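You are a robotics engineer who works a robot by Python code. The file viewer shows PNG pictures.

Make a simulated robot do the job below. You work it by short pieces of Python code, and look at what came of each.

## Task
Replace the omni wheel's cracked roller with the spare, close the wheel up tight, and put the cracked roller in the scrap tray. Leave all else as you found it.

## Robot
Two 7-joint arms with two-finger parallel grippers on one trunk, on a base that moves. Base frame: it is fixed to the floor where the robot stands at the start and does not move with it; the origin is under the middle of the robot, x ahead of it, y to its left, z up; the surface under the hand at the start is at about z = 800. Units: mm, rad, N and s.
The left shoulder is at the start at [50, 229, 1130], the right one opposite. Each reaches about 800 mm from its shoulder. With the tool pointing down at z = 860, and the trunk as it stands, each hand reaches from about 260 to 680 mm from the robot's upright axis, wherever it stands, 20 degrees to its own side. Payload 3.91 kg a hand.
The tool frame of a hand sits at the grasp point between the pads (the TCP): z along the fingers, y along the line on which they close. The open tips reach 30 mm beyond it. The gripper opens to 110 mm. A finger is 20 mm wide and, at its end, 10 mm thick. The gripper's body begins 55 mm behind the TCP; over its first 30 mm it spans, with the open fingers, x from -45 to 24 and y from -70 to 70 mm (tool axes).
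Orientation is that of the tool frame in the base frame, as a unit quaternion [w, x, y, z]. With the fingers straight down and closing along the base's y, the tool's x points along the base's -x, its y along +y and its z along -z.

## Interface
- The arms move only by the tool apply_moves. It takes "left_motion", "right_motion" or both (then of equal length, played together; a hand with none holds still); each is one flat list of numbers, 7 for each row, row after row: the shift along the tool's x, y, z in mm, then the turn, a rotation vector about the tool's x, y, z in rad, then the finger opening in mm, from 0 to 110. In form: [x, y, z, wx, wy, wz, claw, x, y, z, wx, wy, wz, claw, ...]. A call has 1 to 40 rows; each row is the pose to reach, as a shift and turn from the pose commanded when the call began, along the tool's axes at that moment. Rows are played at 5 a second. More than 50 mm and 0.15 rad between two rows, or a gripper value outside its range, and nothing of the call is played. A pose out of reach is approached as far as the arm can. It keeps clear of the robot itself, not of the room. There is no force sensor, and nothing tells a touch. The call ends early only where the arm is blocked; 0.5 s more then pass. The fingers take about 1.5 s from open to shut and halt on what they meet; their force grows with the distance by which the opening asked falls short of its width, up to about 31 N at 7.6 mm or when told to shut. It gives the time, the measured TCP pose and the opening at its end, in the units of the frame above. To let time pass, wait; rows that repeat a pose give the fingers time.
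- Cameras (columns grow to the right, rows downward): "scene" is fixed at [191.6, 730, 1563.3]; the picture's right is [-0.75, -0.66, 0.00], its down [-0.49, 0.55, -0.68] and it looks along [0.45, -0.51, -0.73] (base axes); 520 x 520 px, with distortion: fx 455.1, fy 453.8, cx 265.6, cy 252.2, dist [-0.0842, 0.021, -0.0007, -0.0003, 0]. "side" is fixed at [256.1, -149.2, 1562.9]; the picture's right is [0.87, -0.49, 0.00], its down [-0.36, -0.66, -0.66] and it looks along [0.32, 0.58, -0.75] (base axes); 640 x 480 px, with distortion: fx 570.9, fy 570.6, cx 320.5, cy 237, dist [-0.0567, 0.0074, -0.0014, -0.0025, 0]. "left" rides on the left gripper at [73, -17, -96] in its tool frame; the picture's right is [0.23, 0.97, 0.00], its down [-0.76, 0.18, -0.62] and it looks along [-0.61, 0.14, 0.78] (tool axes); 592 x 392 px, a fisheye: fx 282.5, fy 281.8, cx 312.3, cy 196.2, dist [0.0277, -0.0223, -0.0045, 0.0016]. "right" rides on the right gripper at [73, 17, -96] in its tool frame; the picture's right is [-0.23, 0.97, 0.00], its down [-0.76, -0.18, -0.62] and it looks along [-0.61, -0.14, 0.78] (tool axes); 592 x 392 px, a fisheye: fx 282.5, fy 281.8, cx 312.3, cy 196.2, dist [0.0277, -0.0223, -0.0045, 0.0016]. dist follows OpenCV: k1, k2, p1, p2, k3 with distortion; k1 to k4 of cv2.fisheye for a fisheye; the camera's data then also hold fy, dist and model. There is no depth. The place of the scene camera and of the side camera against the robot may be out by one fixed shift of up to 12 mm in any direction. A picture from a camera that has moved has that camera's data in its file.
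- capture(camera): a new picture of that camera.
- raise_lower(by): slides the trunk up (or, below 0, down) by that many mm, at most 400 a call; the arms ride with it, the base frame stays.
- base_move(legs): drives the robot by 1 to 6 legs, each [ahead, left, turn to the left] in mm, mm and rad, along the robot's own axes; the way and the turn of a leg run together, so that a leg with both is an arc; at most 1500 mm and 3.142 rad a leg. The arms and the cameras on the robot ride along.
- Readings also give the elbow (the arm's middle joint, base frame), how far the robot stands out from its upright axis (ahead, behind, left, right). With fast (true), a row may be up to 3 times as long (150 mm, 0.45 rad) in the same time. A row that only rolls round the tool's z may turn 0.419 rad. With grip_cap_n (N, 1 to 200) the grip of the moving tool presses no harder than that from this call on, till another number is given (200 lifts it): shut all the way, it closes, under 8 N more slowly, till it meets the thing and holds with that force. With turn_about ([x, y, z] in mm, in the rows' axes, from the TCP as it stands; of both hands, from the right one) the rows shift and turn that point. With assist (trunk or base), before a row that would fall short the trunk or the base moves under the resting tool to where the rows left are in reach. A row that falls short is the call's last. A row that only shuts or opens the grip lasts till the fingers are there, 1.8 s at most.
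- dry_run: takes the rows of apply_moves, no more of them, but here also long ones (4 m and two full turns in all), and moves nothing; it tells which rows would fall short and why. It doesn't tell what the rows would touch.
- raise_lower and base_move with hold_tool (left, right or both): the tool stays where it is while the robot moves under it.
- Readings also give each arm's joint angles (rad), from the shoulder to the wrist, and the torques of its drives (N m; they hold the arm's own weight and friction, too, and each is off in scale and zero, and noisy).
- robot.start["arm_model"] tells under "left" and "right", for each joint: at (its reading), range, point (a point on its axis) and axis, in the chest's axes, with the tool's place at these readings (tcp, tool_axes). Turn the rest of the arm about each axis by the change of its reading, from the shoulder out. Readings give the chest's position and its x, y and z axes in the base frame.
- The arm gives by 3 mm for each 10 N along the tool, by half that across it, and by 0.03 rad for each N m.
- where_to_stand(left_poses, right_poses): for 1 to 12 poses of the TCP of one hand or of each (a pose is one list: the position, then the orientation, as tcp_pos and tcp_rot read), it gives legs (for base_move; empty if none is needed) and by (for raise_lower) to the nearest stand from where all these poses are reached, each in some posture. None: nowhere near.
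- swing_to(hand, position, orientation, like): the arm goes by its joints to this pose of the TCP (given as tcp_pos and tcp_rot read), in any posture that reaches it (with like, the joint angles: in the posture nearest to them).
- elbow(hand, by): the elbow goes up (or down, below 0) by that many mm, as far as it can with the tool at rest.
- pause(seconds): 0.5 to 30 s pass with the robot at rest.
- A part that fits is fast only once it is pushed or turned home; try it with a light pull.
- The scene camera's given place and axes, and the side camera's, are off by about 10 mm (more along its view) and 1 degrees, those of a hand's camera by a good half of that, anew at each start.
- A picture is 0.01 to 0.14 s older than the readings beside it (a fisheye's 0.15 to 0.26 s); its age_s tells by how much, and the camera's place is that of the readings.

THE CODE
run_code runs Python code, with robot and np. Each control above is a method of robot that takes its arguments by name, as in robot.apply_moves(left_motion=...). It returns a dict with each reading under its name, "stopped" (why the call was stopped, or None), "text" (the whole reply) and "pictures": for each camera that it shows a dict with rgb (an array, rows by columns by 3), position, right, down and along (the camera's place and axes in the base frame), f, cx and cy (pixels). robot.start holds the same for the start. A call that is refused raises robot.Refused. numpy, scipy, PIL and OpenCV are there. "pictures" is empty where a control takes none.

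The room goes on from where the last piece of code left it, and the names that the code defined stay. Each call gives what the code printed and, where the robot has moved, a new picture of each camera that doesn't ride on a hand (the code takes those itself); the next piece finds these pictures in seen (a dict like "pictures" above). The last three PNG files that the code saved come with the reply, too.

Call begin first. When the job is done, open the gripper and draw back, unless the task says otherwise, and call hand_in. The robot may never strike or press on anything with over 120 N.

Request:
begin()

```text
The code runs in /workdir/runs/start0.
time_s: 0.0
left_tcp_pos: [313.3, 473.8, 1035.9]
left_tcp_rot: [-0.001, 0.0, 1.0, 0.0]
left_gripper_width: 109.9
left_joint angles: [0.616, 1.861, -0.476, 1.965, 1.85, -1.625, 0.25]
left_joint torques: [3.2, 8.59, 3.98, -1.34, 0.02, 0.03, -0.06]
left_elbow: [19.6, 527.1, 1204.6]
right_tcp_pos: [449.6, 32.0, 1093.1]
right_tcp_rot: [-0.001, -0.001, 1.0, 0.0]
right_gripper_width: 110.1
right_joint angles: [1.794, 0.099, -1.372, 1.349, -1.396, 1.831, -1.847]
right_joint torques: [14.79, 0.6, 6.9, -1.01, 0.03, 0.08, -0.08]
right_elbow: [352.9, -239.6, 1203.1]
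trunk travel left (down, up): [-350.0, 153.0]
robot x, y, heading: [0.4, 1.7, -0.003]
stands out: [494.0, 295.0, 591.0, 303.0]
chest position: [0.1, -0.1, 1130.4]
chest axes: [[1.0, 0.0, 0.0], [0.0, 1.0, 0.0], [0.0, 0.0, 1.0]]
at 0 s; pictures: scene, side
```

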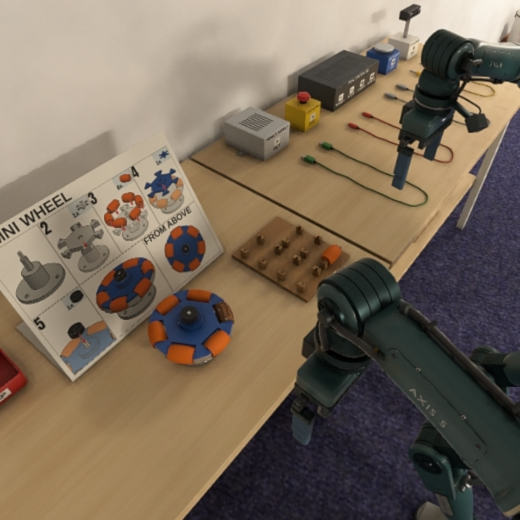

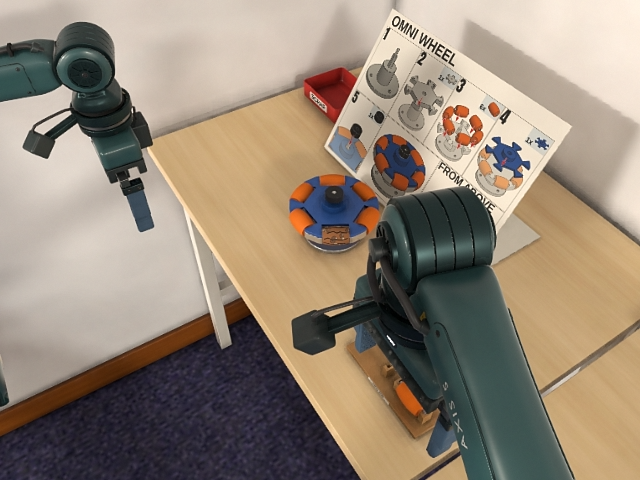

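```python
from PIL import Image
import json
print(robot.start.keys())
print(robot.start['arm_model'])
for k,v in robot.start['pictures'].items():
    print(k,{a:b for a,b in v.items() if a!='rgb'})
def save(im,name,box=None,s=1):
    if isinstance(im,dict): im=im['rgb']
    I=Image.fromarray(np.asarray(im).astype(np.uint8))
    if box: I=I.crop(box)
    I=I.resize((int(I.width*s),int(I.height*s)),Image.BICUBIC)
    I.save(name)
P=robot.start['pictures']
save(P['scene'],'a.png',(0,120,360,420),3.5)
save(P['side'],'b.png',(270,0,590,270),4)
l=robot.capture(camera='left');print(l.keys()); r=robot.capture(camera='right')
a=np.vstack([l['pictures']['left']['rgb'],r['pictures']['right']['rgb']])
save(a,'c.png',s=1.6)
```

```text
dict_keys(['stopped', 'text', 'time_s', 'left_tcp_pos', 'left_tcp_rot', 'left_gripper_width', 'left_joint angles', 'left_joint torques', 'left_elbow', 'right_tcp_pos', 'right_tcp_rot', 'right_gripper_width', 'right_joint angles', 'right_joint torques', 'right_elbow', 'trunk travel left (down, up)', 'robot x, y, heading', 'stands out', 'chest position', 'chest axes', 'pictures', 'arm_model'])
{'left': {'at': [0.61628, 1.86087, -0.47595, 1.96507, 1.85005, -1.62473, 0.24993], 'range': [[-1.15192, 2.96706], [-0.40143, 2.56563], [-2.56563, 2.56563], [0.03491, 2.51327], [-2.86234, 2.86234], [-2.00713, 2.00713], [-3.00197, 3.00197]], 'point': [[50.0, 164.6, 0.0], [50.0, 229.0, 0.0], [34.6, 318.1, 21.7], [18.3, 528.7, 75.5], [115.7, 523.7, 86.1], [313.1, 473.3, 97.2], [313.1, 473.3, 42.2]], 'axis': [[0.0, -1.0, 0.0], [0.816, 0.0, 0.578], [0.1653, -0.9582, -0.2334], [0.1185, 0.2542, -0.9599], [-0.9675, 0.2471, -0.054], [-0.2474, -0.9689, -0.0001], [-0.0001, -0.0001, 1.0]], 'slides': [False, False, False, False, False, False, False], 'tcp': [313.1, 473.3, -92.8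], 'tool_axes': [[-1.0, 0.0, -0.0001], [0.0, 1.0, 0.0001], [0.0001, 0.0001, -1.0]]}, 'right': {'at': [1.79455, 0.09879, -1.37235, 1.34879, -1.39574, 1.83085, -1.84638], 'range': [[-1.15192, 2.96706], [-0.40143, 2.56563], [-2.56563, 2.56563], [0.03491, 2.51327], [-2.86234, 2.86234], [-2.00713, 2.00713], [-3.00197, 3.00197]], 'point': [[50.0, -164.6, 0.0], [50.0, -229.0, 0.0], [140.2, -238.2, 20.5], [351.8, -240.1, 72.7], [395.8, -157.0, 100.8], [449.4, 32.7, 153.3], [449.4, 32.7, 98.3]], 'axis': [[0.0, -1.0, 0.0], [0.2219, 0.0, -0.9751], [0.9703, -0.0987, 0.2209], [-0.2366, -0.1962, 0.9516], [0.263, 0.9299, 0.2572], [-0.9623, 0.2722, 0.0], [0.0, 0.0001, -1.0]], 'slides': [False, False, False, False, False, False, False], 'tcp': [449.4, 32.7, -36.7], 'tool_axes': [[-1.0, 0.0001, 0.0], [0.0001, 1.0, 0.0001], [0.0, 0.0001, -1.0]]}}
scene {'position': array([ 191.6,  730. , 1563.3]), 'right': array([-0.7494, -0.6621,  0.    ]), 'down': array([-0.4866,  0.5508, -0.6781]), 'along': array([ 0.449 , -0.5082, -0.7349]), 'f': 455.1, 'cx': 265.6, 'cy': 252.2, 'fy': 453.8, 'dist': array([-0.0842,  0.021 , -0.0007, -0.0003,  0.    ]), 'model': 'radial', 'age_s': 0.046}
right {'position': array([ 376.9,   48.6, 1188.3]), 'right': array([2.277e-01, 9.737e-01, 5.000e-04]), 'down': array([ 0.7618, -0.1785,  0.6227]), 'along': array([ 0.6064, -0.1414, -0.7825]), 'f': 282.5, 'cx': 312.3, 'cy': 196.2, 'fy': 281.8, 'dist': array([ 0.0277, -0.0223, -0.0045,  0.0016]), 'model': 'fisheye', 'age_s': 0.168}
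left {'position': array([ 241.6,  454.4, 1134. ]), 'right': array([-2.268e-01,  9.739e-01, -6.000e-04]), 'down': array([0.7613, 0.1776, 0.6236]), 'along': array([ 0.6075,  0.141 , -0.7817]), 'f': 282.5, 'cx': 312.3, 'cy': 196.2, 'fy': 281.8, 'dist': array([ 0.0277, -0.0223, -0.0045,  0.0016]), 'model': 'fisheye', 'age_s': 0.234}
side {'position': array([ 256.1, -149.2, 1562.9]), 'right': array([ 0.874 , -0.4859,  0.    ]), 'down': array([-0.3642, -0.6552, -0.6618]), 'along': array([ 0.3216,  0.5785, -0.7496]), 'f': 570.9, 'cx': 320.5, 'cy': 237.0, 'fy': 570.6, 'dist': array([-0.0567,  0.0074, -0.0014, -0.0025,  0.    ]), 'model': 'radial', 'age_s': 0.042}
dict_keys(['stopped', 'text', 'taken', 'pictures'])
at 0 s; pictures: a.png, b.png, c.png
```

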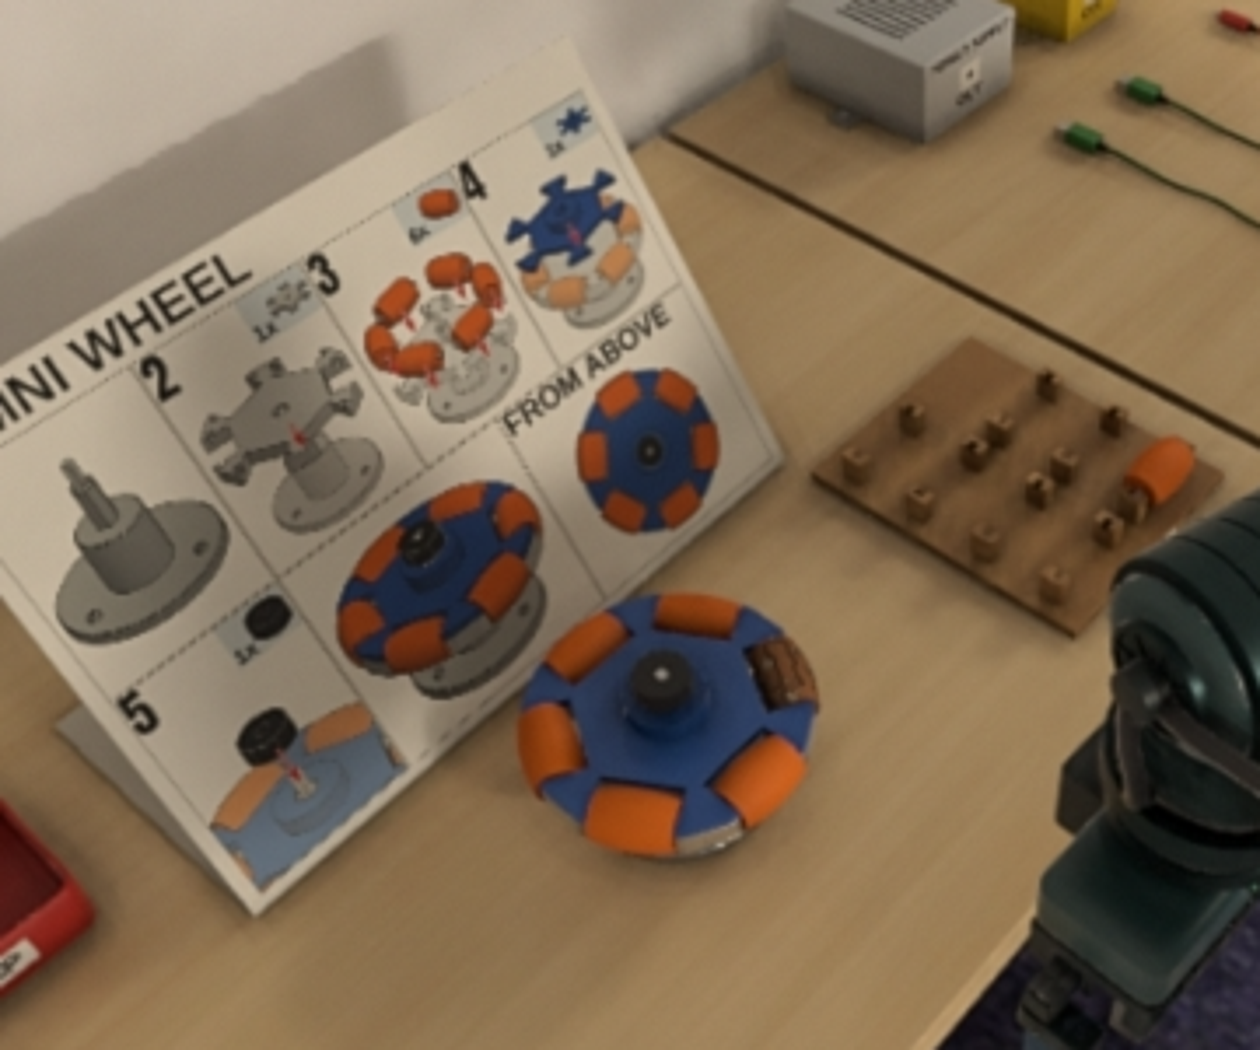

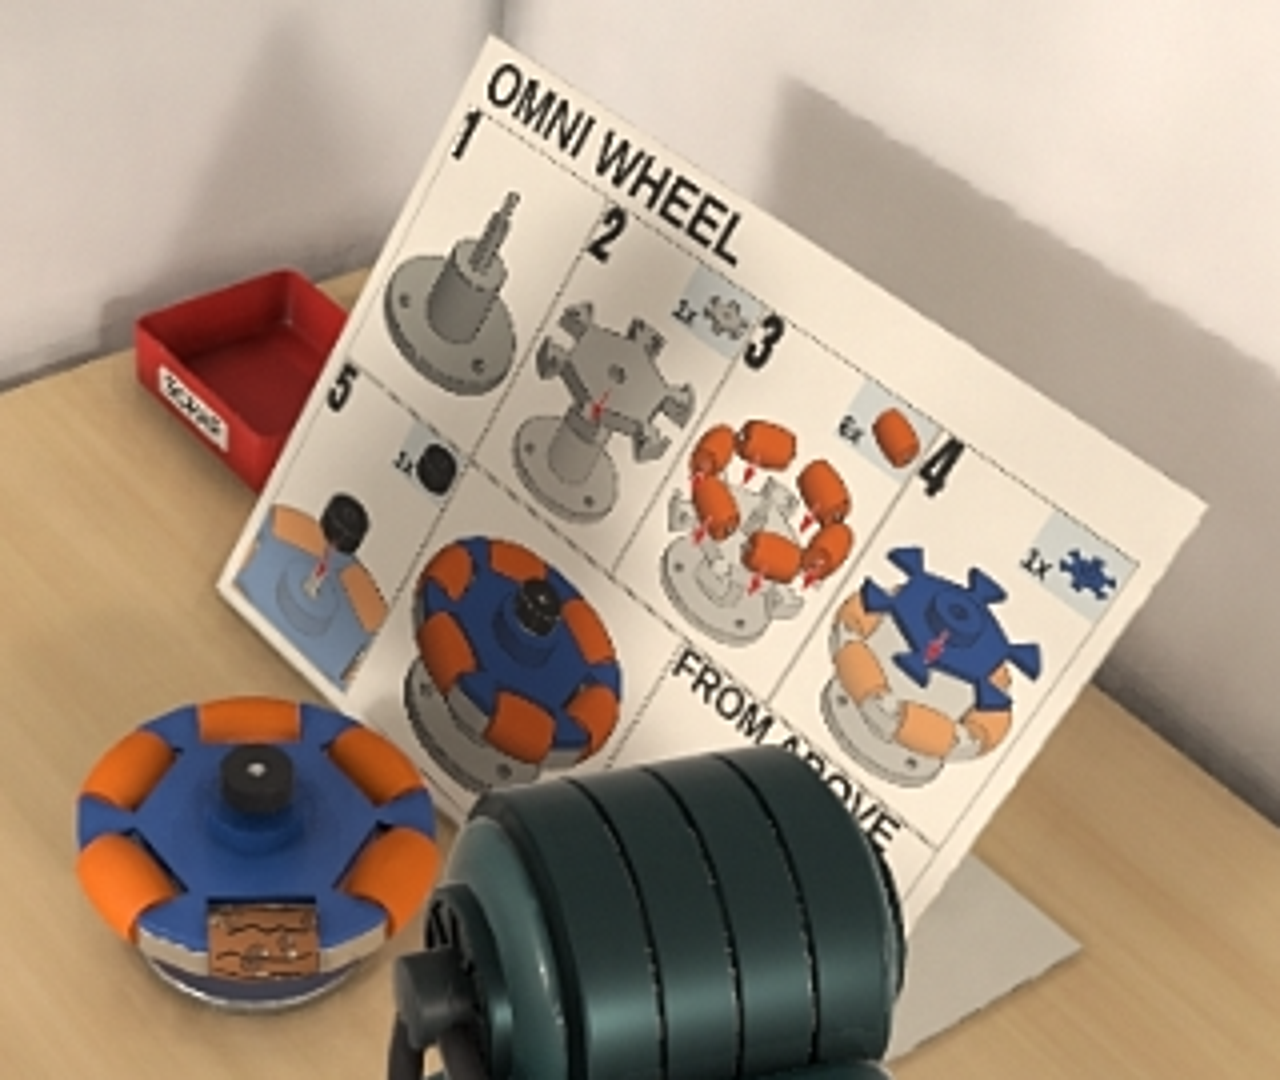

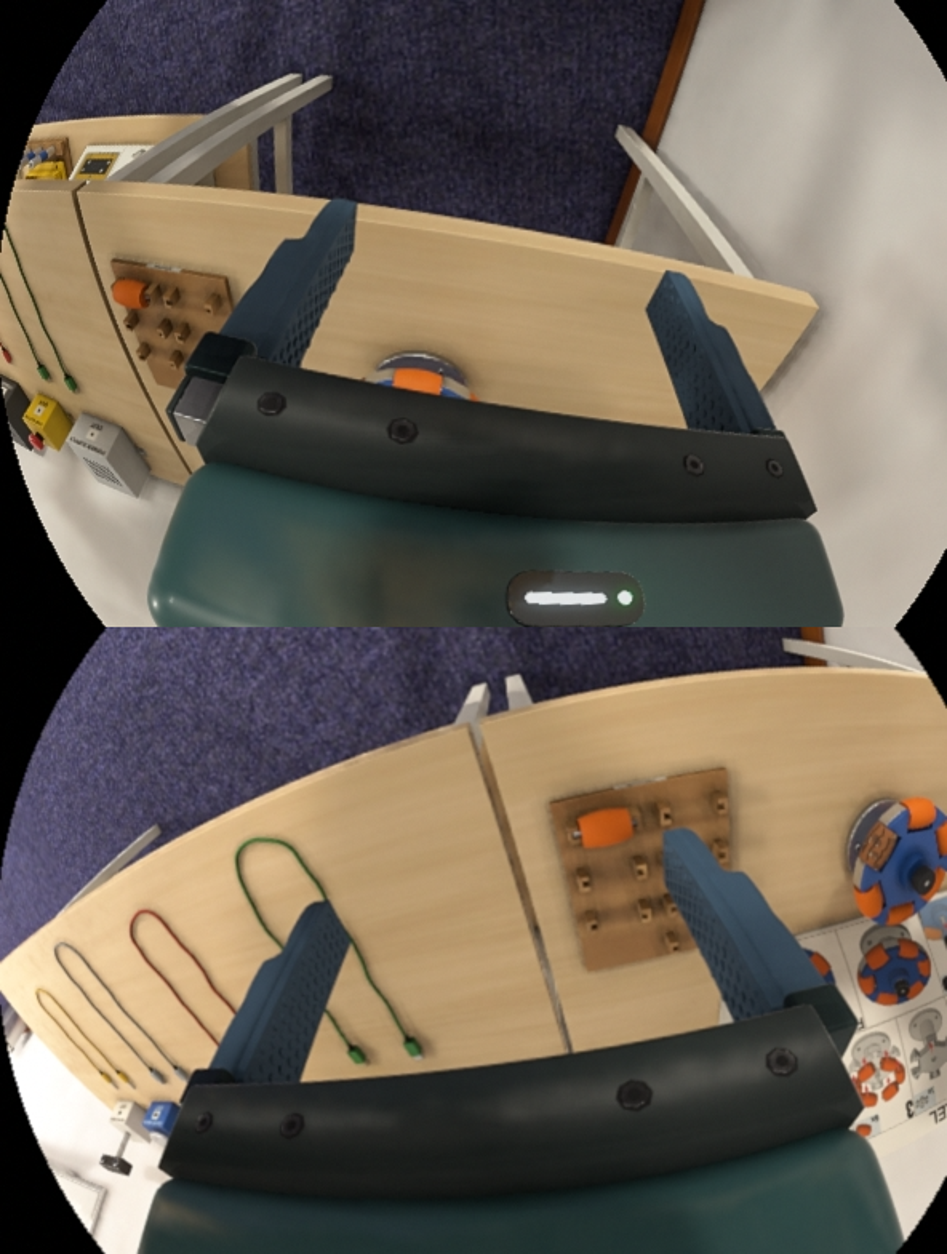

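```python
import cv2
from scipy.spatial.transform import Rotation as Rot
np.set_printoptions(precision=2,suppress=True,linewidth=150)
def K(p): return np.array([[p['f'],0,p['cx']],[0,p['fy'],p['cy']],[0,0,1.]])
def Rc(p): return np.array([p['right'],p['down'],p['along']]).T
def ray(p,uv):
    uv=np.array(uv,float).reshape(-1,1,2)
    if p['model']=='fisheye': n=cv2.fisheye.undistortPoints(uv,K(p),np.array(p['dist'],float))
    else: n=cv2.undistortPoints(uv,K(p),np.array(p['dist'],float))
    n=n.reshape(-1,2); d=np.c_[n,np.ones(len(n))]@Rc(p).T
    d/=np.linalg.norm(d,axis=1)[:,None]
    return d[0] if len(d)==1 else d
def proj(p,X):
    X=np.array(X,float).reshape(-1,3); c=(X-p['position'])@Rc(p)
    if p['model']=='fisheye':
        r=np.hypot(c[:,0],c[:,1]); th=np.arctan2(r,c[:,2]); k=p['dist']
        td=th*(1+k[0]*th**2+k[1]*th**4+k[2]*th**6+k[3]*th**8)
        u=np.c_[p['cx']+p['f']*td*c[:,0]/np.maximum(r,1e-9),p['cy']+p['fy']*td*c[:,1]/np.maximum(r,1e-9)]
    else:
        u=cv2.projectPoints(c.reshape(-1,1,3),np.zeros(3),np.zeros(3),K(p),np.array(p['dist'],float))[0].reshape(-1,2)
    return u[0] if len(u)==1 else u
def onz(p,uv,z):
    d=ray(p,uv); o=p['position']
    if d.ndim==1: return o+d*(z-o[2])/d[2]
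    return o+d*((z-o[2])/d[:,2])[:,None]
def tri(obs):
    A=np.zeros((3,3));b=np.zeros(3)
    for p,uv in obs:
        d=ray(p,uv);M=np.eye(3)-np.outer(d,d);A+=M;b+=M@p['position']
    X=np.linalg.solve(A,b)
    return X,[np.round(proj(p,X)-np.array(uv),1) for p,uv in obs]
S,D=P['scene'],P['side']
PR=r['pictures']['right'];PL=l['pictures']['left']
print('nut',tri([(S,(661/3.5,120+674/3.5)),(D,(270+257/4,769/4)),(PR,(925/1.6,881/1.6-392))]))
print('spare',tri([(S,(1161/3.5,120+470/3.5)),(PR,(604/1.6,827/1.6-392)),(PL,(130/1.6,293/1.6)),(D,(410,400))]))
for n,uv in dict(b1=(813/3.5,120+476/3.5),b2=(1073/3.5,120+632/3.5),b3=(970/3.5,120+338/3.5),b4=(1223/3.5,120+478/3.5),signL=(256/3.5,120+914/3.5),signR=(783/3.5,120+464/3.5),edge1=(185,517),edge2=(300,380)).items(): print(n,onz(S,uv,800))
print('sign top', tri([(S,(568/3.5,120+36/3.5)),(D,(270+1208/4,505/4))]))
for uv in [(304,80),(342,67),(305,90),(147,140),(362,478),(542,237)]: print(uv,onz(D,uv,800),onz(D,uv,840))
```

```text
nut (array([624.11, 459.35, 879.86]), [array([-2. , -4.1]), array([ 1.3, -2.1]), array([-0.9, -7.1])])
spare (array([548.85, 104.87, 809.07]), [array([-1.8, -5. ]), array([-0.6, -7.9]), array([ 1.2, -4.2]), array([ 3.4, -4.5])])
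b1 [706.73 260.94 800.  ]
b2 [503.07 248.67 800.  ]
b3 [715.89  93.66 800.  ]
b4 [506.43  86.4  800.  ]
signL [708.76 679.15 800.  ]
signR [728.81 266.32 800.  ]
edge1 [387.04 692.93 800.  ]
edge2 [400.49 398.86 800.  ]
sign top (array([ 901.23,  254.86, 1048.65]), [array([-1. , -1.7]), array([-1.7,  2.2])])
(304, 80) [790.22 891.39 800.  ] [762.21 836.83 840.  ]
(342, 67) [897.54 896.34 800.  ] [863.91 841.52 840.  ]
(305, 90) [772.93 853.92 800.  ] [745.83 801.33 840.  ]
(147, 140) [396.44 855.6  800.  ] [389.08 802.92 840.  ]
(362, 478) [426.41  44.54 800.  ] [417.48  34.38 840.  ]
(542, 237) [932.33 245.24 800.  ] [896.87 224.56 840.  ]
at 0 s; pictures: none, as the robot has not moved
```

```python
for uv in [(0,435),(110,388),(205,345),(226,346)]: print('floor',uv,onz(D,uv,0))
for uv in [(612/1.6,240/1.6),(690/1.6,2/1.6),(622/1.6,128/1.6),(330/1.6,80/1.6),(298/1.6,78/1.6)]: print('floorL',uv,onz(PL,uv,0))
dn=[0,0,1,0]
print(robot.where_to_stand(left_poses=[[620,460,870]+dn,[620,460,1000]+dn,[800,760,900]+dn],right_poses=[[620,460,870]+dn,[550,105,820]+dn])['text'])
print(robot.where_to_stand(left_poses=[[620,460,870]+dn,[620,460,1000]+dn],right_poses=[[620,460,870]+dn,[550,105,820]+dn])['text'])
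save(S,'a.png',s=2);save(D,'b.png',s=2)
```

```text
floor (0, 435) [-233.89  840.92    0.  ]
floor (110, 388) [ 85.58 835.43  -0.  ]
floor (205, 345) [390.04 837.23   0.  ]
floor (226, 346) [446.45 802.06   0.  ]
floorL (382.5, 150.0) [780.15 914.52   0.  ]
floorL (431.25, 1.25) [ 80.66 886.79   0.  ]
floorL (388.75, 80.0) [456.6  825.63   0.  ]
floorL (206.25, 50.0) [487.67  74.71   0.  ]
floorL (186.25, 48.75) [490.69 -14.33   0.  ]
legs: [[225.0, 450.0, 0.0], [0.0, 0.0, -0.262]]
by: 0.0
legs: [[225.0, 375.0, 0.0]]
by: 100.0
at 0 s; pictures: scene, side, a.png, b.png
```

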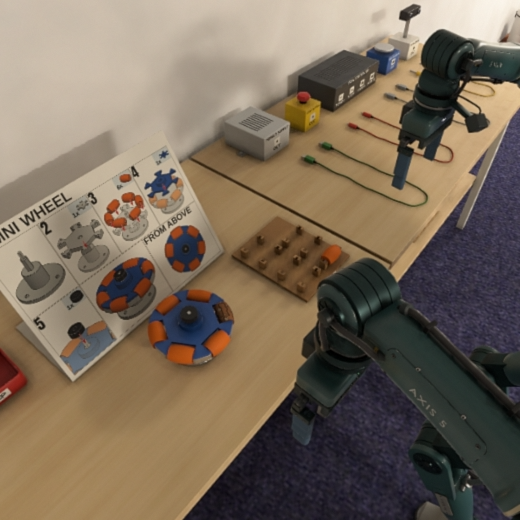

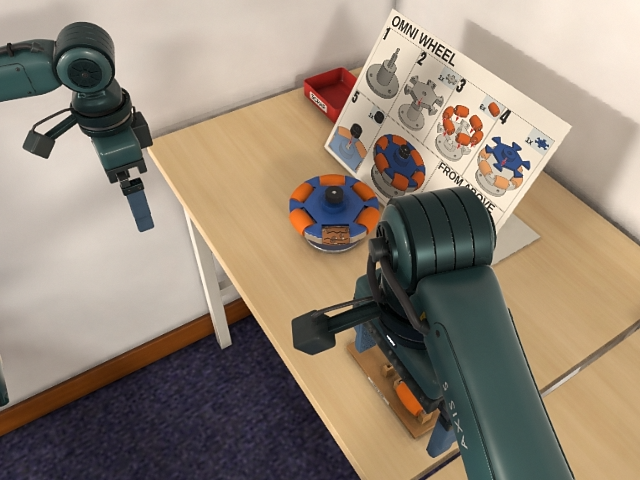

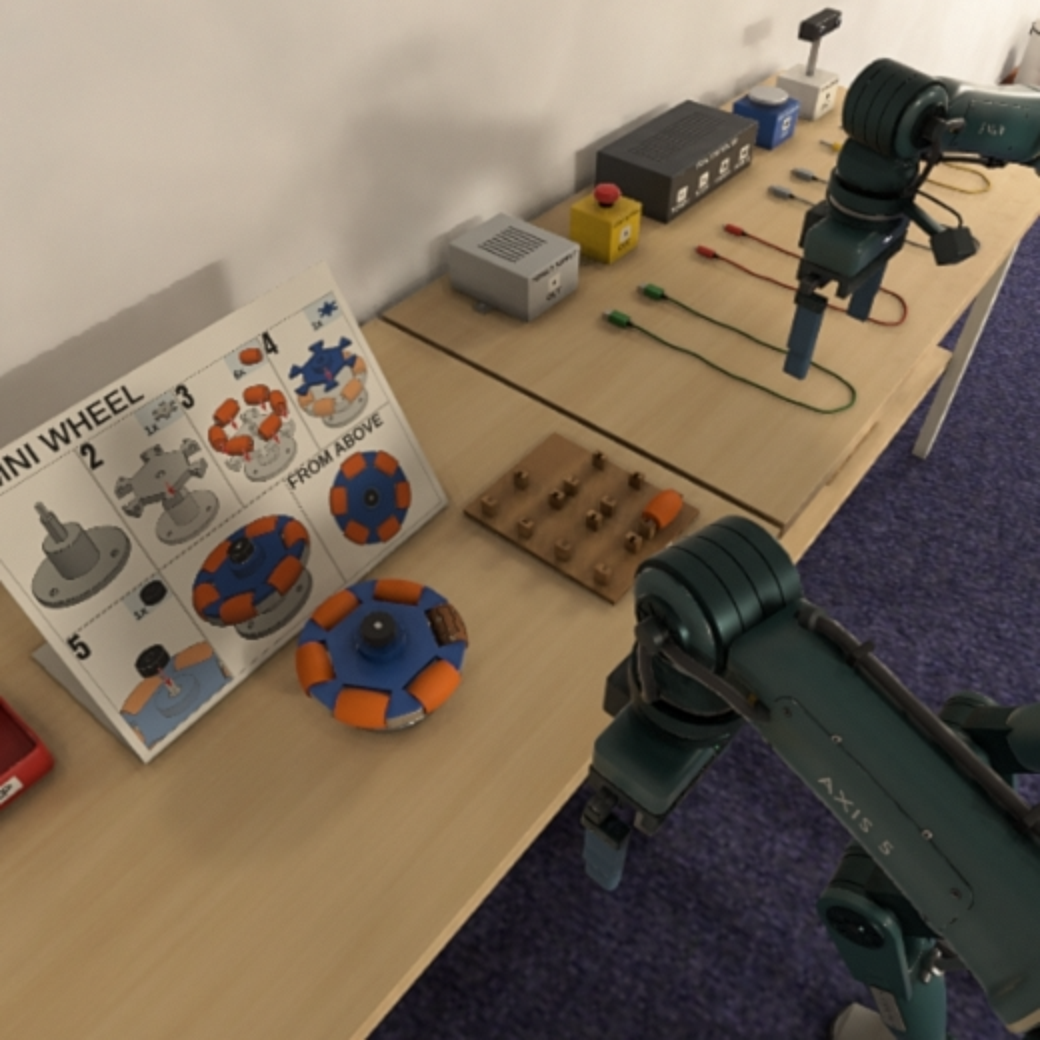

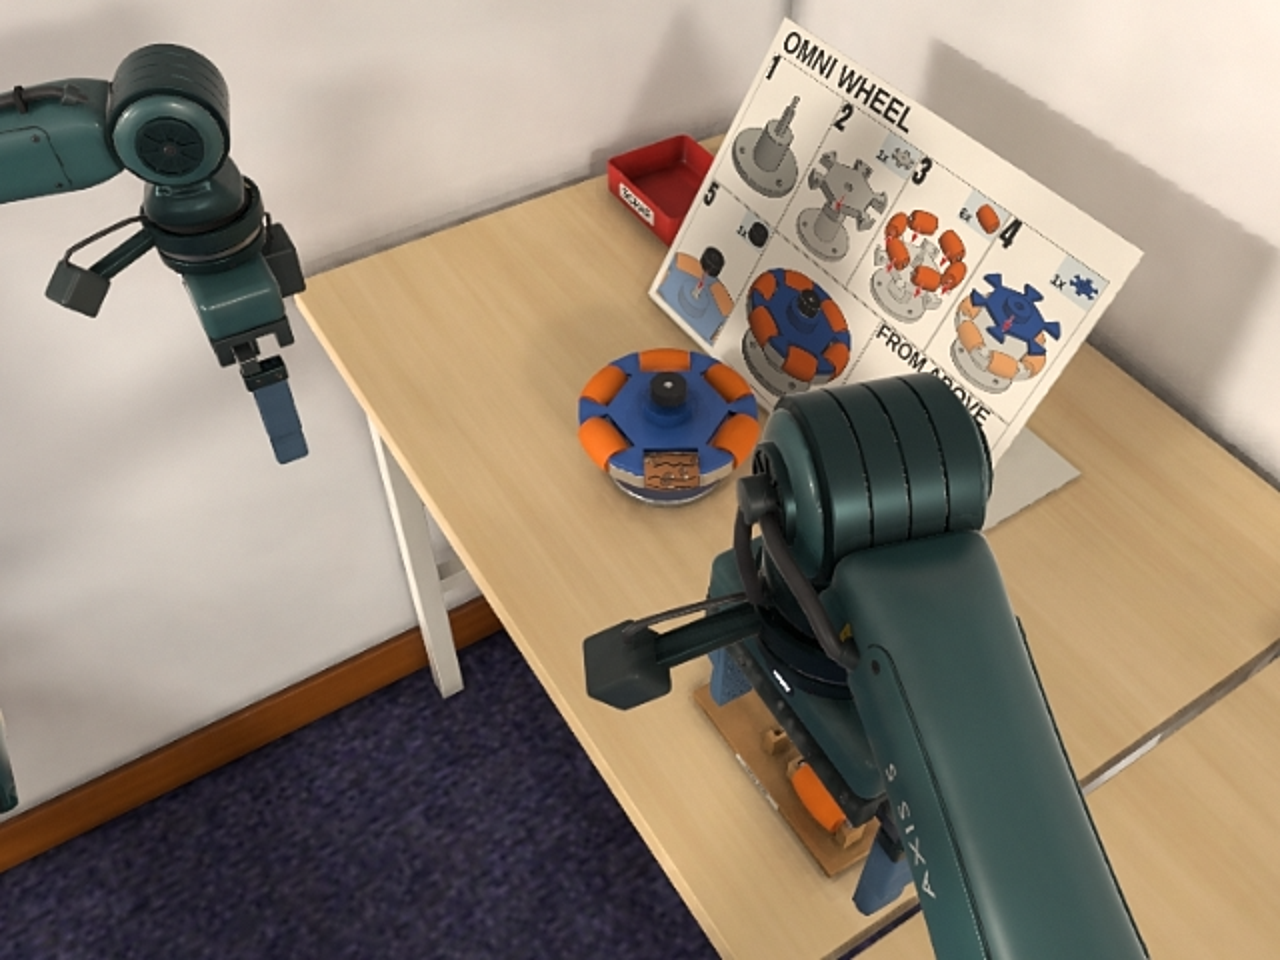

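```python
def q2R(q): return Rot.from_quat([q[1],q[2],q[3],q[0]]).as_matrix()
def R2q(R):
    q=Rot.from_matrix(R).as_quat(); return [q[3],q[0],q[1],q[2]]
RD=np.array([[-1,0,0],[0,1,0],[0,0,-1.]])
def Rz(a): return Rot.from_rotvec([0,0,a]).as_matrix()
def Ry(a): return Rot.from_rotvec([0,a,0]).as_matrix()
def Rx(a): return Rot.from_rotvec([a,0,0]).as_matrix()
def down(yaw_deg=0,tilt_deg=0): # tilt about tool y
    return Rz(np.radians(yaw_deg))@RD@Ry(np.radians(tilt_deg))
last=robot.start
cmd={};grip={'left':110.,'right':110.}
def meas(h,r=None):
    r=r or last
    return np.array(r[h+'_tcp_pos'],float),q2R(r[h+'_tcp_rot'])
def sync(h=None):
    for k in ([h] if h else ['left','right']): cmd[k]=meas(k)
sync()
def yaw_of(R): return np.degrees(np.arctan2(-R[0,1],R[1,1]))
def stat(h):
    p,R=meas(h);e=Rot.from_matrix(R@cmd[h][1].T).as_rotvec()
    print(h,'t',last['time_s'],'pos',p,'err',p-cmd[h][0],'rot err(deg)',np.degrees(e),'yaw %.1f'%yaw_of(R),'w',last[h+'_gripper_width'],'q',np.array(last[h+'_joint angles']),'stop',last['stopped'])
def rows_for(h,wps,step=30,rstep=0.12):
    p0,R0=cmd[h];rows=[];pp,Rp=p0,R0
    for p,R,g in wps:
        p=np.array(p,float);rv=Rot.from_matrix(Rp.T@R).as_rotvec()
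        n=int(max(1,np.ceil(np.linalg.norm(p-pp)/step-1e-6),np.ceil(np.linalg.norm(rv)/rstep-1e-6)))
        for i in range(1,n+1):
            pi=pp+(p-pp)*i/n;Ri=Rp@Rot.from_rotvec(rv*i/n).as_matrix()
            rows.append((pi,Ri,g))
        pp,Rp=p,R
    return rows
def flat(h,rows):
    p0,R0=cmd[h];out=[]
    for p,R,g in rows: out+=list(R0.T@(p-p0))+list(Rot.from_matrix(R0.T@R).as_rotvec())+[g]
    return [float(x) for x in out]
def play(h,rows,quiet=False,**kw):
    global last
    while rows:
        n=0
        while n<min(40,len(rows)) and np.linalg.norm(Rot.from_matrix(cmd[h][1].T@rows[n][1]).as_rotvec())<2.9: n+=1
        ch,rows=rows[:n],rows[n:]
        last=robot.apply_moves(**{h+'_motion':flat(h,ch)},**kw)
        grip[h]=ch[-1][2]
        if last['stopped']:
            print('STOPPED',last['text']); sync(h); return False
        cmd[h]=(ch[-1][0],ch[-1][1])
    if not quiet: stat(h)
    return True
def go(h,p=None,R=None,g=None,step=30,rstep=0.12,quiet=False,**kw):
    p=cmd[h][0] if p is None else p;R=cmd[h][1] if R is None else R;g=grip[h] if g is None else g
    return play(h,rows_for(h,[(p,R,g)],step,rstep),quiet,**kw)
def dry(h,wps):
    rows=rows_for(h,wps,100,0.4)[:40]
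    print(robot.dry_run(**{h+'_motion':flat(h,rows)})['text'])
def cap(c): return robot.capture(camera=c)['pictures'][c]
go('left',[400,230,1060],down(0))
print(last['text']); print(last['pictures'].keys())
```

```text
left t 2.4 pos [ 399.5  227.8 1060.8] err [-0.5 -2.2  0.8] rot err(deg) [0.11 0.23 0.11] yaw 0.1 w 109.9 q [ 1.65  0.94 -1.28  1.98  1.76 -1.88  1.08] stop None
time_s: 2.4
left_tcp_pos: [399.5, 227.8, 1060.8]
left_tcp_rot: [-0.002, -0.001, 1.0, 0.001]
left_gripper_width: 109.9
left_joint angles: [1.649, 0.942, -1.276, 1.981, 1.763, -1.881, 1.079]
left_joint torques: [8.01, -0.28, 3.99, -0.6, 0.12, 0.14, -0.07]
left_elbow: [246.8, 468.8, 1156.8]
right_tcp_pos: [448.8, 33.2, 1092.5]
right_tcp_rot: [-0.001, -0.001, 1.0, 0.0]
right_gripper_width: 110.1
right_joint angles: [1.782, 0.103, -1.377, 1.36, -1.403, 1.82, -1.843]
right_joint torques: [15.22, 1.17, 7.14, -1.32, 0.12, 0.18, -0.07]
right_elbow: [350.9, -238.8, 1204.9]
left joints allow a turn about the tool's z of: [4.014, -1.92]
trunk travel left (down, up): [-350.0, 153.0]
robot x, y, heading: [0.4, 1.7, -0.003]
stands out: [494.0, 295.0, 536.0, 303.0]
chest position: [0.6, -0.4, 1136.2]
chest axes: [[1.0, 0.0001, 0.0], [-0.0001, 1.0, -0.0002], [0.0, 0.0002, 1.0]]
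dict_keys([])
at 2 s; pictures: scene, side
```

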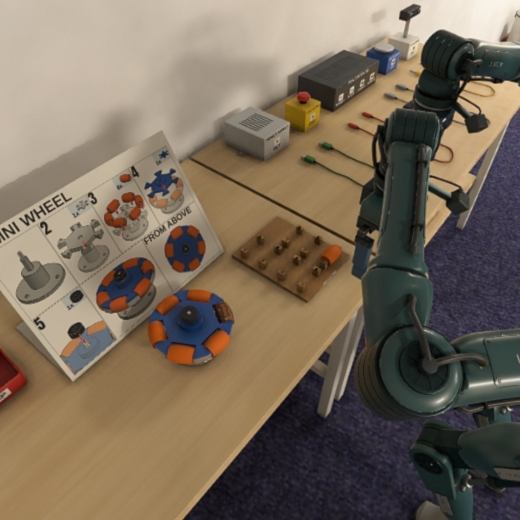

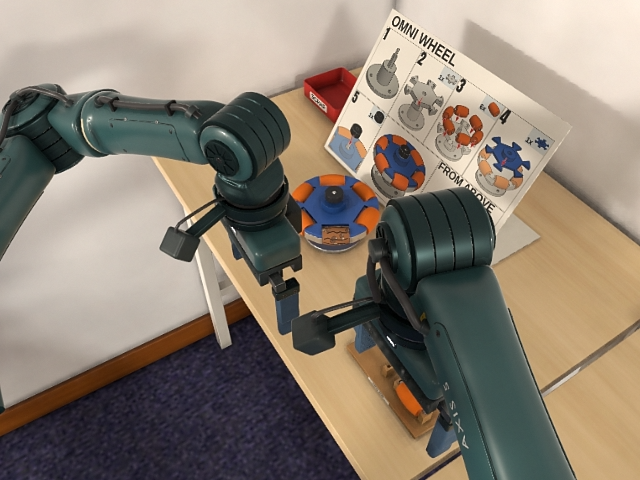

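```python
go('right',[330,-250,1090],down(0))
print(last['stands out'])
last=robot.base_move(legs=[[100,230,0]]);print(last['text']);sync()
```

```text
right t 5.0 pos [ 328.7 -248.7 1090.2] err [-1.3  1.3  0.2] rot err(deg) [0.11 0.11 0.11] yaw 0.1 w 110.1 q [ 1.87  1.13 -1.37  2.19 -1.18  1.87 -2.  ] stop None
[445.0, 295.0, 536.0, 564.0]
time_s: 7.6
left_tcp_pos: [497.3, 450.7, 1061.0]
left_tcp_rot: [-0.001, -0.001, 1.0, 0.0]
left_gripper_width: 109.9
left_joint angles: [1.646, 0.946, -1.274, 1.983, 1.763, -1.88, 1.075]
left_joint torques: [8.31, -0.76, 3.87, -0.65, 0.0, -0.02, -0.04]
left_elbow: [340.8, 691.2, 1154.4]
right_tcp_pos: [427.4, -25.5, 1090.6]
right_tcp_rot: [-0.001, -0.001, 1.0, 0.0]
right_gripper_width: 110.1
right_joint angles: [1.873, 1.124, -1.372, 2.192, -1.175, 1.869, -1.998]
right_joint torques: [8.68, -1.57, 6.0, -1.97, 0.0, 0.0, -0.11]
right_elbow: [294.0, -278.3, 1185.1]
trunk travel left (down, up): [-356.0, 147.0]
robot x, y, heading: [98.5, 221.9, 0.006]
stands out: [445.0, 295.0, 536.0, 564.0]
chest position: [98.3, 221.2, 1136.6]
chest axes: [[1.0, 0.0015, 0.0001], [-0.0015, 1.0, 0.0005], [-0.0001, -0.0005, 1.0]]
at 8 s; pictures: scene, side
```

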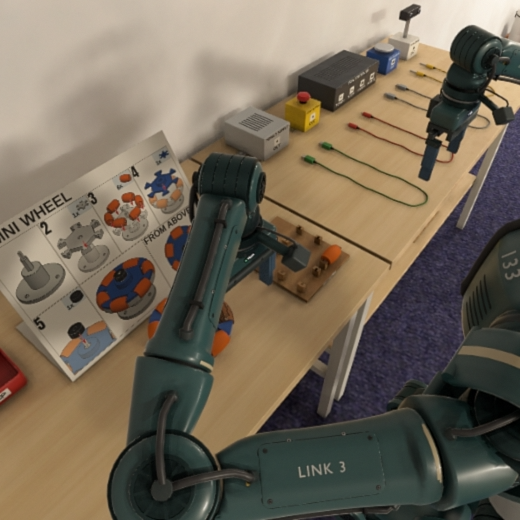

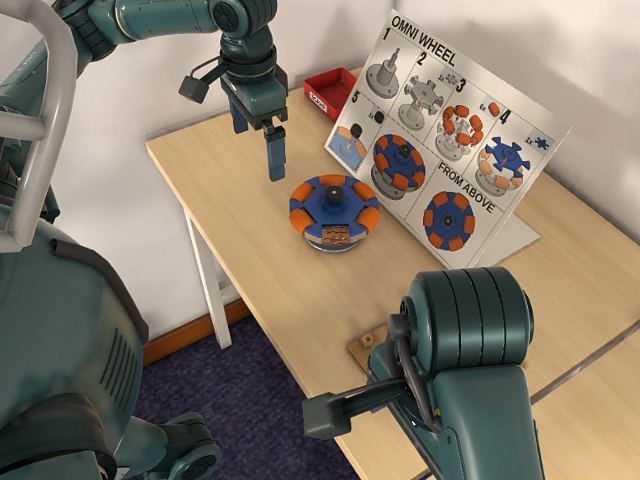

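```python
views=[]
def view(h='left',tag=None):
    p=cap(h);p['tcp']=meas(h);p['cmd']=cmd[h];p['hand']=h;p['tag']=tag;p['w']=last[h+'_gripper_width'];views.append(p);return p
go('left',[625,457,990],down(0));v=view();save(v,'a.png',s=2.2)
go('left',[640,457,950],down(0));v=view();save(v,'b.png',s=2.2)
print(v['position'],last['text'])
```

```text
left t 9.1 pos [623.7 455.6 992.1] err [-1.3 -1.4  2.1] rot err(deg) [-0.    0.23 -0.  ] yaw -0.0 w 109.9 q [ 1.57  0.73 -1.43  1.48  1.56 -1.71  0.75] stop None
left t 10.0 pos [638.2 456.8 950. ] err [-1.8 -0.2  0. ] rot err(deg) [-0.    0.11  0.11] yaw 0.1 w 109.9 q [ 1.52  0.7  -1.48  1.41  1.53 -1.62  0.71] stop None
[ 565.5  440.4 1048. ] time_s: 10.0
left_tcp_pos: [638.2, 456.8, 950.0]
left_tcp_rot: [-0.001, -0.001, 1.0, 0.0]
left_gripper_width: 109.9
left_joint angles: [1.524, 0.698, -1.482, 1.412, 1.527, -1.623, 0.71]
left_joint torques: [10.72, 0.51, 4.15, 0.39, 0.07, 0.08, -0.02]
left_elbow: [401.6, 638.1, 1124.1]
right_tcp_pos: [427.1, -24.7, 1091.0]
right_tcp_rot: [-0.001, -0.001, 1.0, 0.0]
right_gripper_width: 110.1
right_joint angles: [1.874, 1.124, -1.37, 2.192, -1.173, 1.869, -1.998]
right_joint torques: [9.05, -2.67, 6.15, -2.57, 0.08, 0.2, -0.04]
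right_elbow: [294.0, -278.3, 1185.1]
left joints allow a turn about the tool's z of: [3.665, -2.269]
trunk travel left (down, up): [-356.0, 147.0]
robot x, y, heading: [98.6, 222.3, 0.006]
stands out: [588.0, 295.0, 478.0, 563.0]
chest position: [98.6, 223.5, 1136.2]
chest axes: [[1.0, 0.0016, 0.0], [-0.0016, 1.0, 0.0], [0.0, 0.0, 1.0]]
at 10 s; pictures: scene, side, a.png, b.png
```

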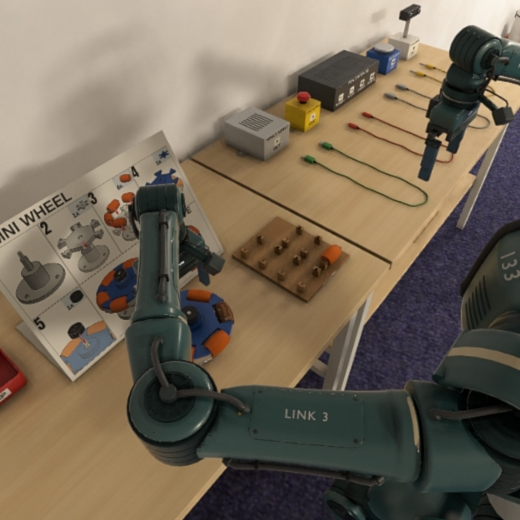

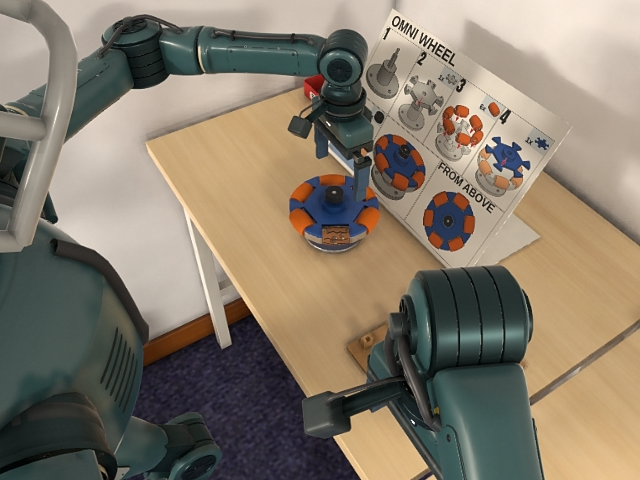

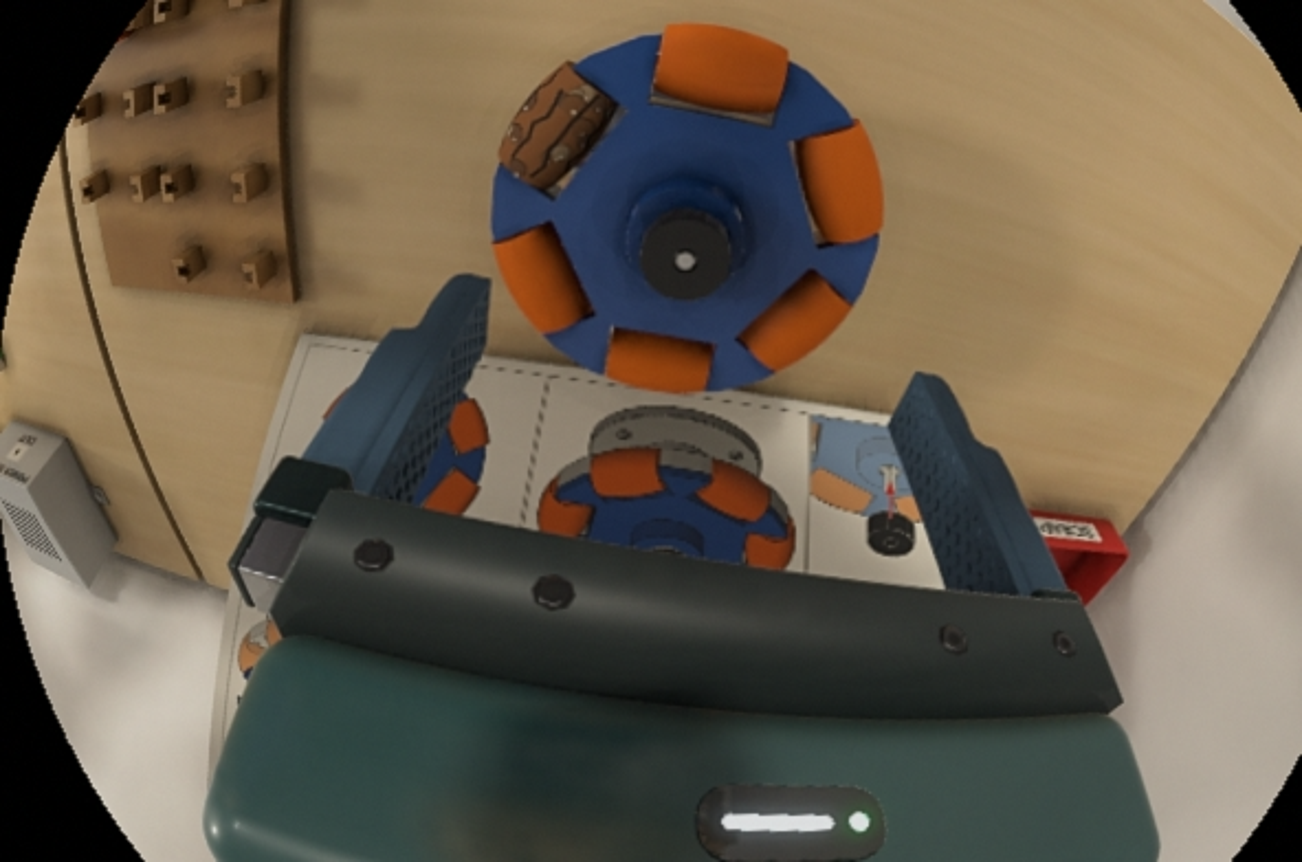

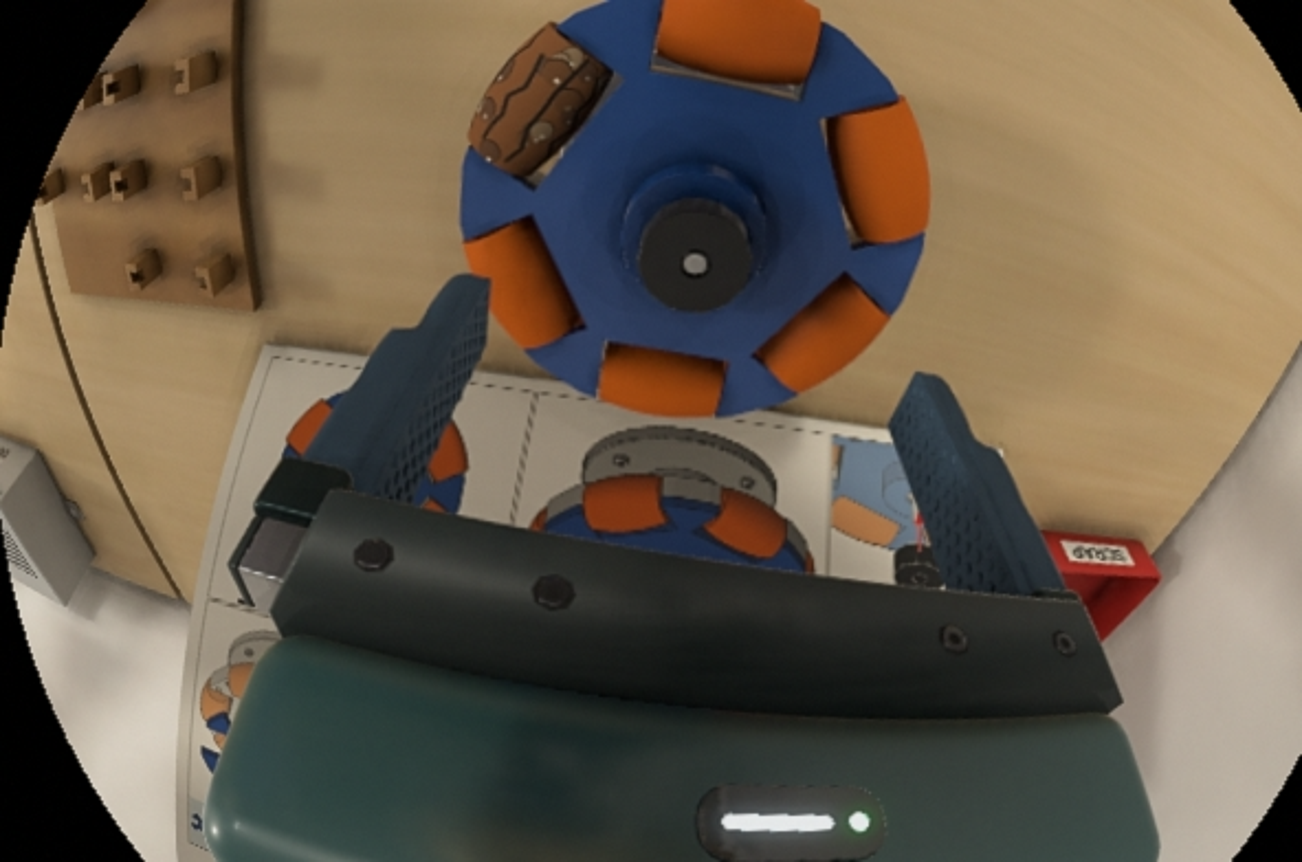

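```python
N0=np.array([622,457,885.])
def lookpose(yaw,tilt,h,dx=0,dy=0,roll=0):
    R=down(yaw,tilt)@Rx(np.radians(roll)); return N0-R@np.array([dx,dy,h]),R
for a in [(0,0,65,-15),(45,0,65,-10),(90,0,65,0),(120,0,90,0),(60,0,130,10,30),(0,-20,80,0),(0,15,80,-10),(0,0,80,0,0,18),(-45,0,65,0),(-90,0,65,0),(-135,0,65,0),(-180,0,65,0),(-120,0,130,20,-30),(-60,0,100,20,40),(0,0,65,0)]:
    p,R=lookpose(*a)
    ok=go('left',p,R,rstep=0.14)
    if not ok: break
    view(tag=a)
def mosaic(vs,name,cols=4,s=0.7,box=None):
    ims=[v['rgb'] if isinstance(v,dict) else v for v in vs]
    if box: ims=[i[box[1]:box[3],box[0]:box[2]] for i in ims]
    while len(ims)%cols: ims.append(ims[0]*0)
    save(np.vstack([np.hstack(ims[i:i+cols]) for i in range(0,len(ims),cols)]),name,s=s)
mosaic(views[2:],'a.png',4,0.8)
```

```text
left t 10.7 pos [606.2 455.5 950. ] err [-0.8 -1.5  0. ] rot err(deg) [-0.   -0.    0.11] yaw 0.1 w 109.9 q [ 1.51  0.78 -1.47  1.58  1.53 -1.63  0.8 ] stop None
left t 12.3 pos [614.7 451.5 949.2] err [-0.23  1.57 -0.8 ] rot err(deg) [0.06 0.15 0.03] yaw 45.0 w 109.9 q [ 1.5   0.74 -1.46  1.53  1.52 -1.64  1.57] stop None
left t 13.8 pos [621.7 457.7 950.7] err [-0.3  0.7  0.7] rot err(deg) [-0.08 -0.08  0.16] yaw 90.2 w 109.9 q [ 1.48  0.74 -1.44  1.5   1.5  -1.64  2.32] stop None
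left t 15.1 pos [621.3 458.1 976.2] err [-0.7  1.1  1.2] rot err(deg) [-0.16 -0.04  0.1 ] yaw 120.1 w 109.9 q [ 1.51  0.74 -1.4   1.5   1.52 -1.7   2.85] stop None
left t 17.1 pos [ 654.5  451.9 1015.7] err [1.52 1.24 0.7 ] rot err(deg) [-0.1  -0.06 -0.25] yaw 59.7 w 109.9 q [ 1.58  0.63 -1.37  1.3   1.52 -1.77  1.71] stop None
left t 19.2 pos [594.  457.6 960.7] err [-0.64  0.6   0.52] rot err(deg) [-0.09 -0.28 -0.13] yaw -0.1 w 109.9 q [ 1.43  0.95 -1.43  1.93  1.22 -1.42  0.98] stop None
left t 20.6 pos [632.  459.1 965.4] err [-1.05  2.1   0.54] rot err(deg) [0.01 0.06 0.11] yaw 0.1 w 109.9 q [ 1.5   0.57 -1.43  1.15  1.62 -1.86  0.6 ] stop None
left t 21.6 pos [622.2 483.2 961.9] err [0.2  1.48 0.82] rot err(deg) [ 0.17 -0.13 -0.1 ] yaw -0.1 w 109.9 q [ 1.38  0.88 -1.29  1.45  1.7  -1.51  0.55] stop None
left t 23.3 pos [622.2 456.9 951.4] err [ 0.2 -0.1  1.4] rot err(deg) [-0.17  0.19 -0.28] yaw -45.3 w 109.9 q [ 1.44  0.73 -1.39  1.5   1.47 -1.65 -0.04] stop None
left t 25.0 pos [622.4 458.5 951.5] err [0.4 1.5 1.5] rot err(deg) [ 0.16 -0.16 -0.16] yaw -90.2 w 109.9 q [ 1.48  0.74 -1.43  1.5   1.49 -1.64 -0.82] stop None
left t 26.6 pos [621.9 458.2 951.7] err [-0.1  1.2  1.7] rot err(deg) [-0.11 -0.04 -0.08] yaw -135.1 w 109.9 q [ 1.47  0.74 -1.42  1.5   1.49 -1.64 -1.61] stop None
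left t 28.1 pos [622.8 458.6 951.5] err [0.8 1.6 1.5] rot err(deg) [-0.    0.   -0.11] yaw 179.9 w 109.9 q [ 1.46  0.74 -1.43  1.5   1.49 -1.64 -2.4 ] stop None
left t 30.2 pos [ 637.9  424.3 1016.6] err [-0.08 -0.38  1.6 ] rot err(deg) [ 0.  -0.   0.1] yaw -119.9 w 109.9 q [ 1.58  0.62 -1.38  1.39  1.54 -1.76 -1.32] stop None
left t 32.2 pos [596.9 420.3 986.6] err [-0.46  0.62  1.6 ] rot err(deg) [ 0.03 -0.41 -0.16] yaw -60.2 w 109.9 q [ 1.54  0.71 -1.42  1.62  1.55 -1.7  -0.15] stop None
left t 34.1 pos [622.  458.2 950. ] err [0.  1.2 0. ] rot err(deg) [0.   0.11 0.11] yaw 0.1 w 109.9 q [ 1.45  0.74 -1.41  1.5   1.48 -1.65  0.75] stop None
at 34 s; pictures: scene, side, a.png
```

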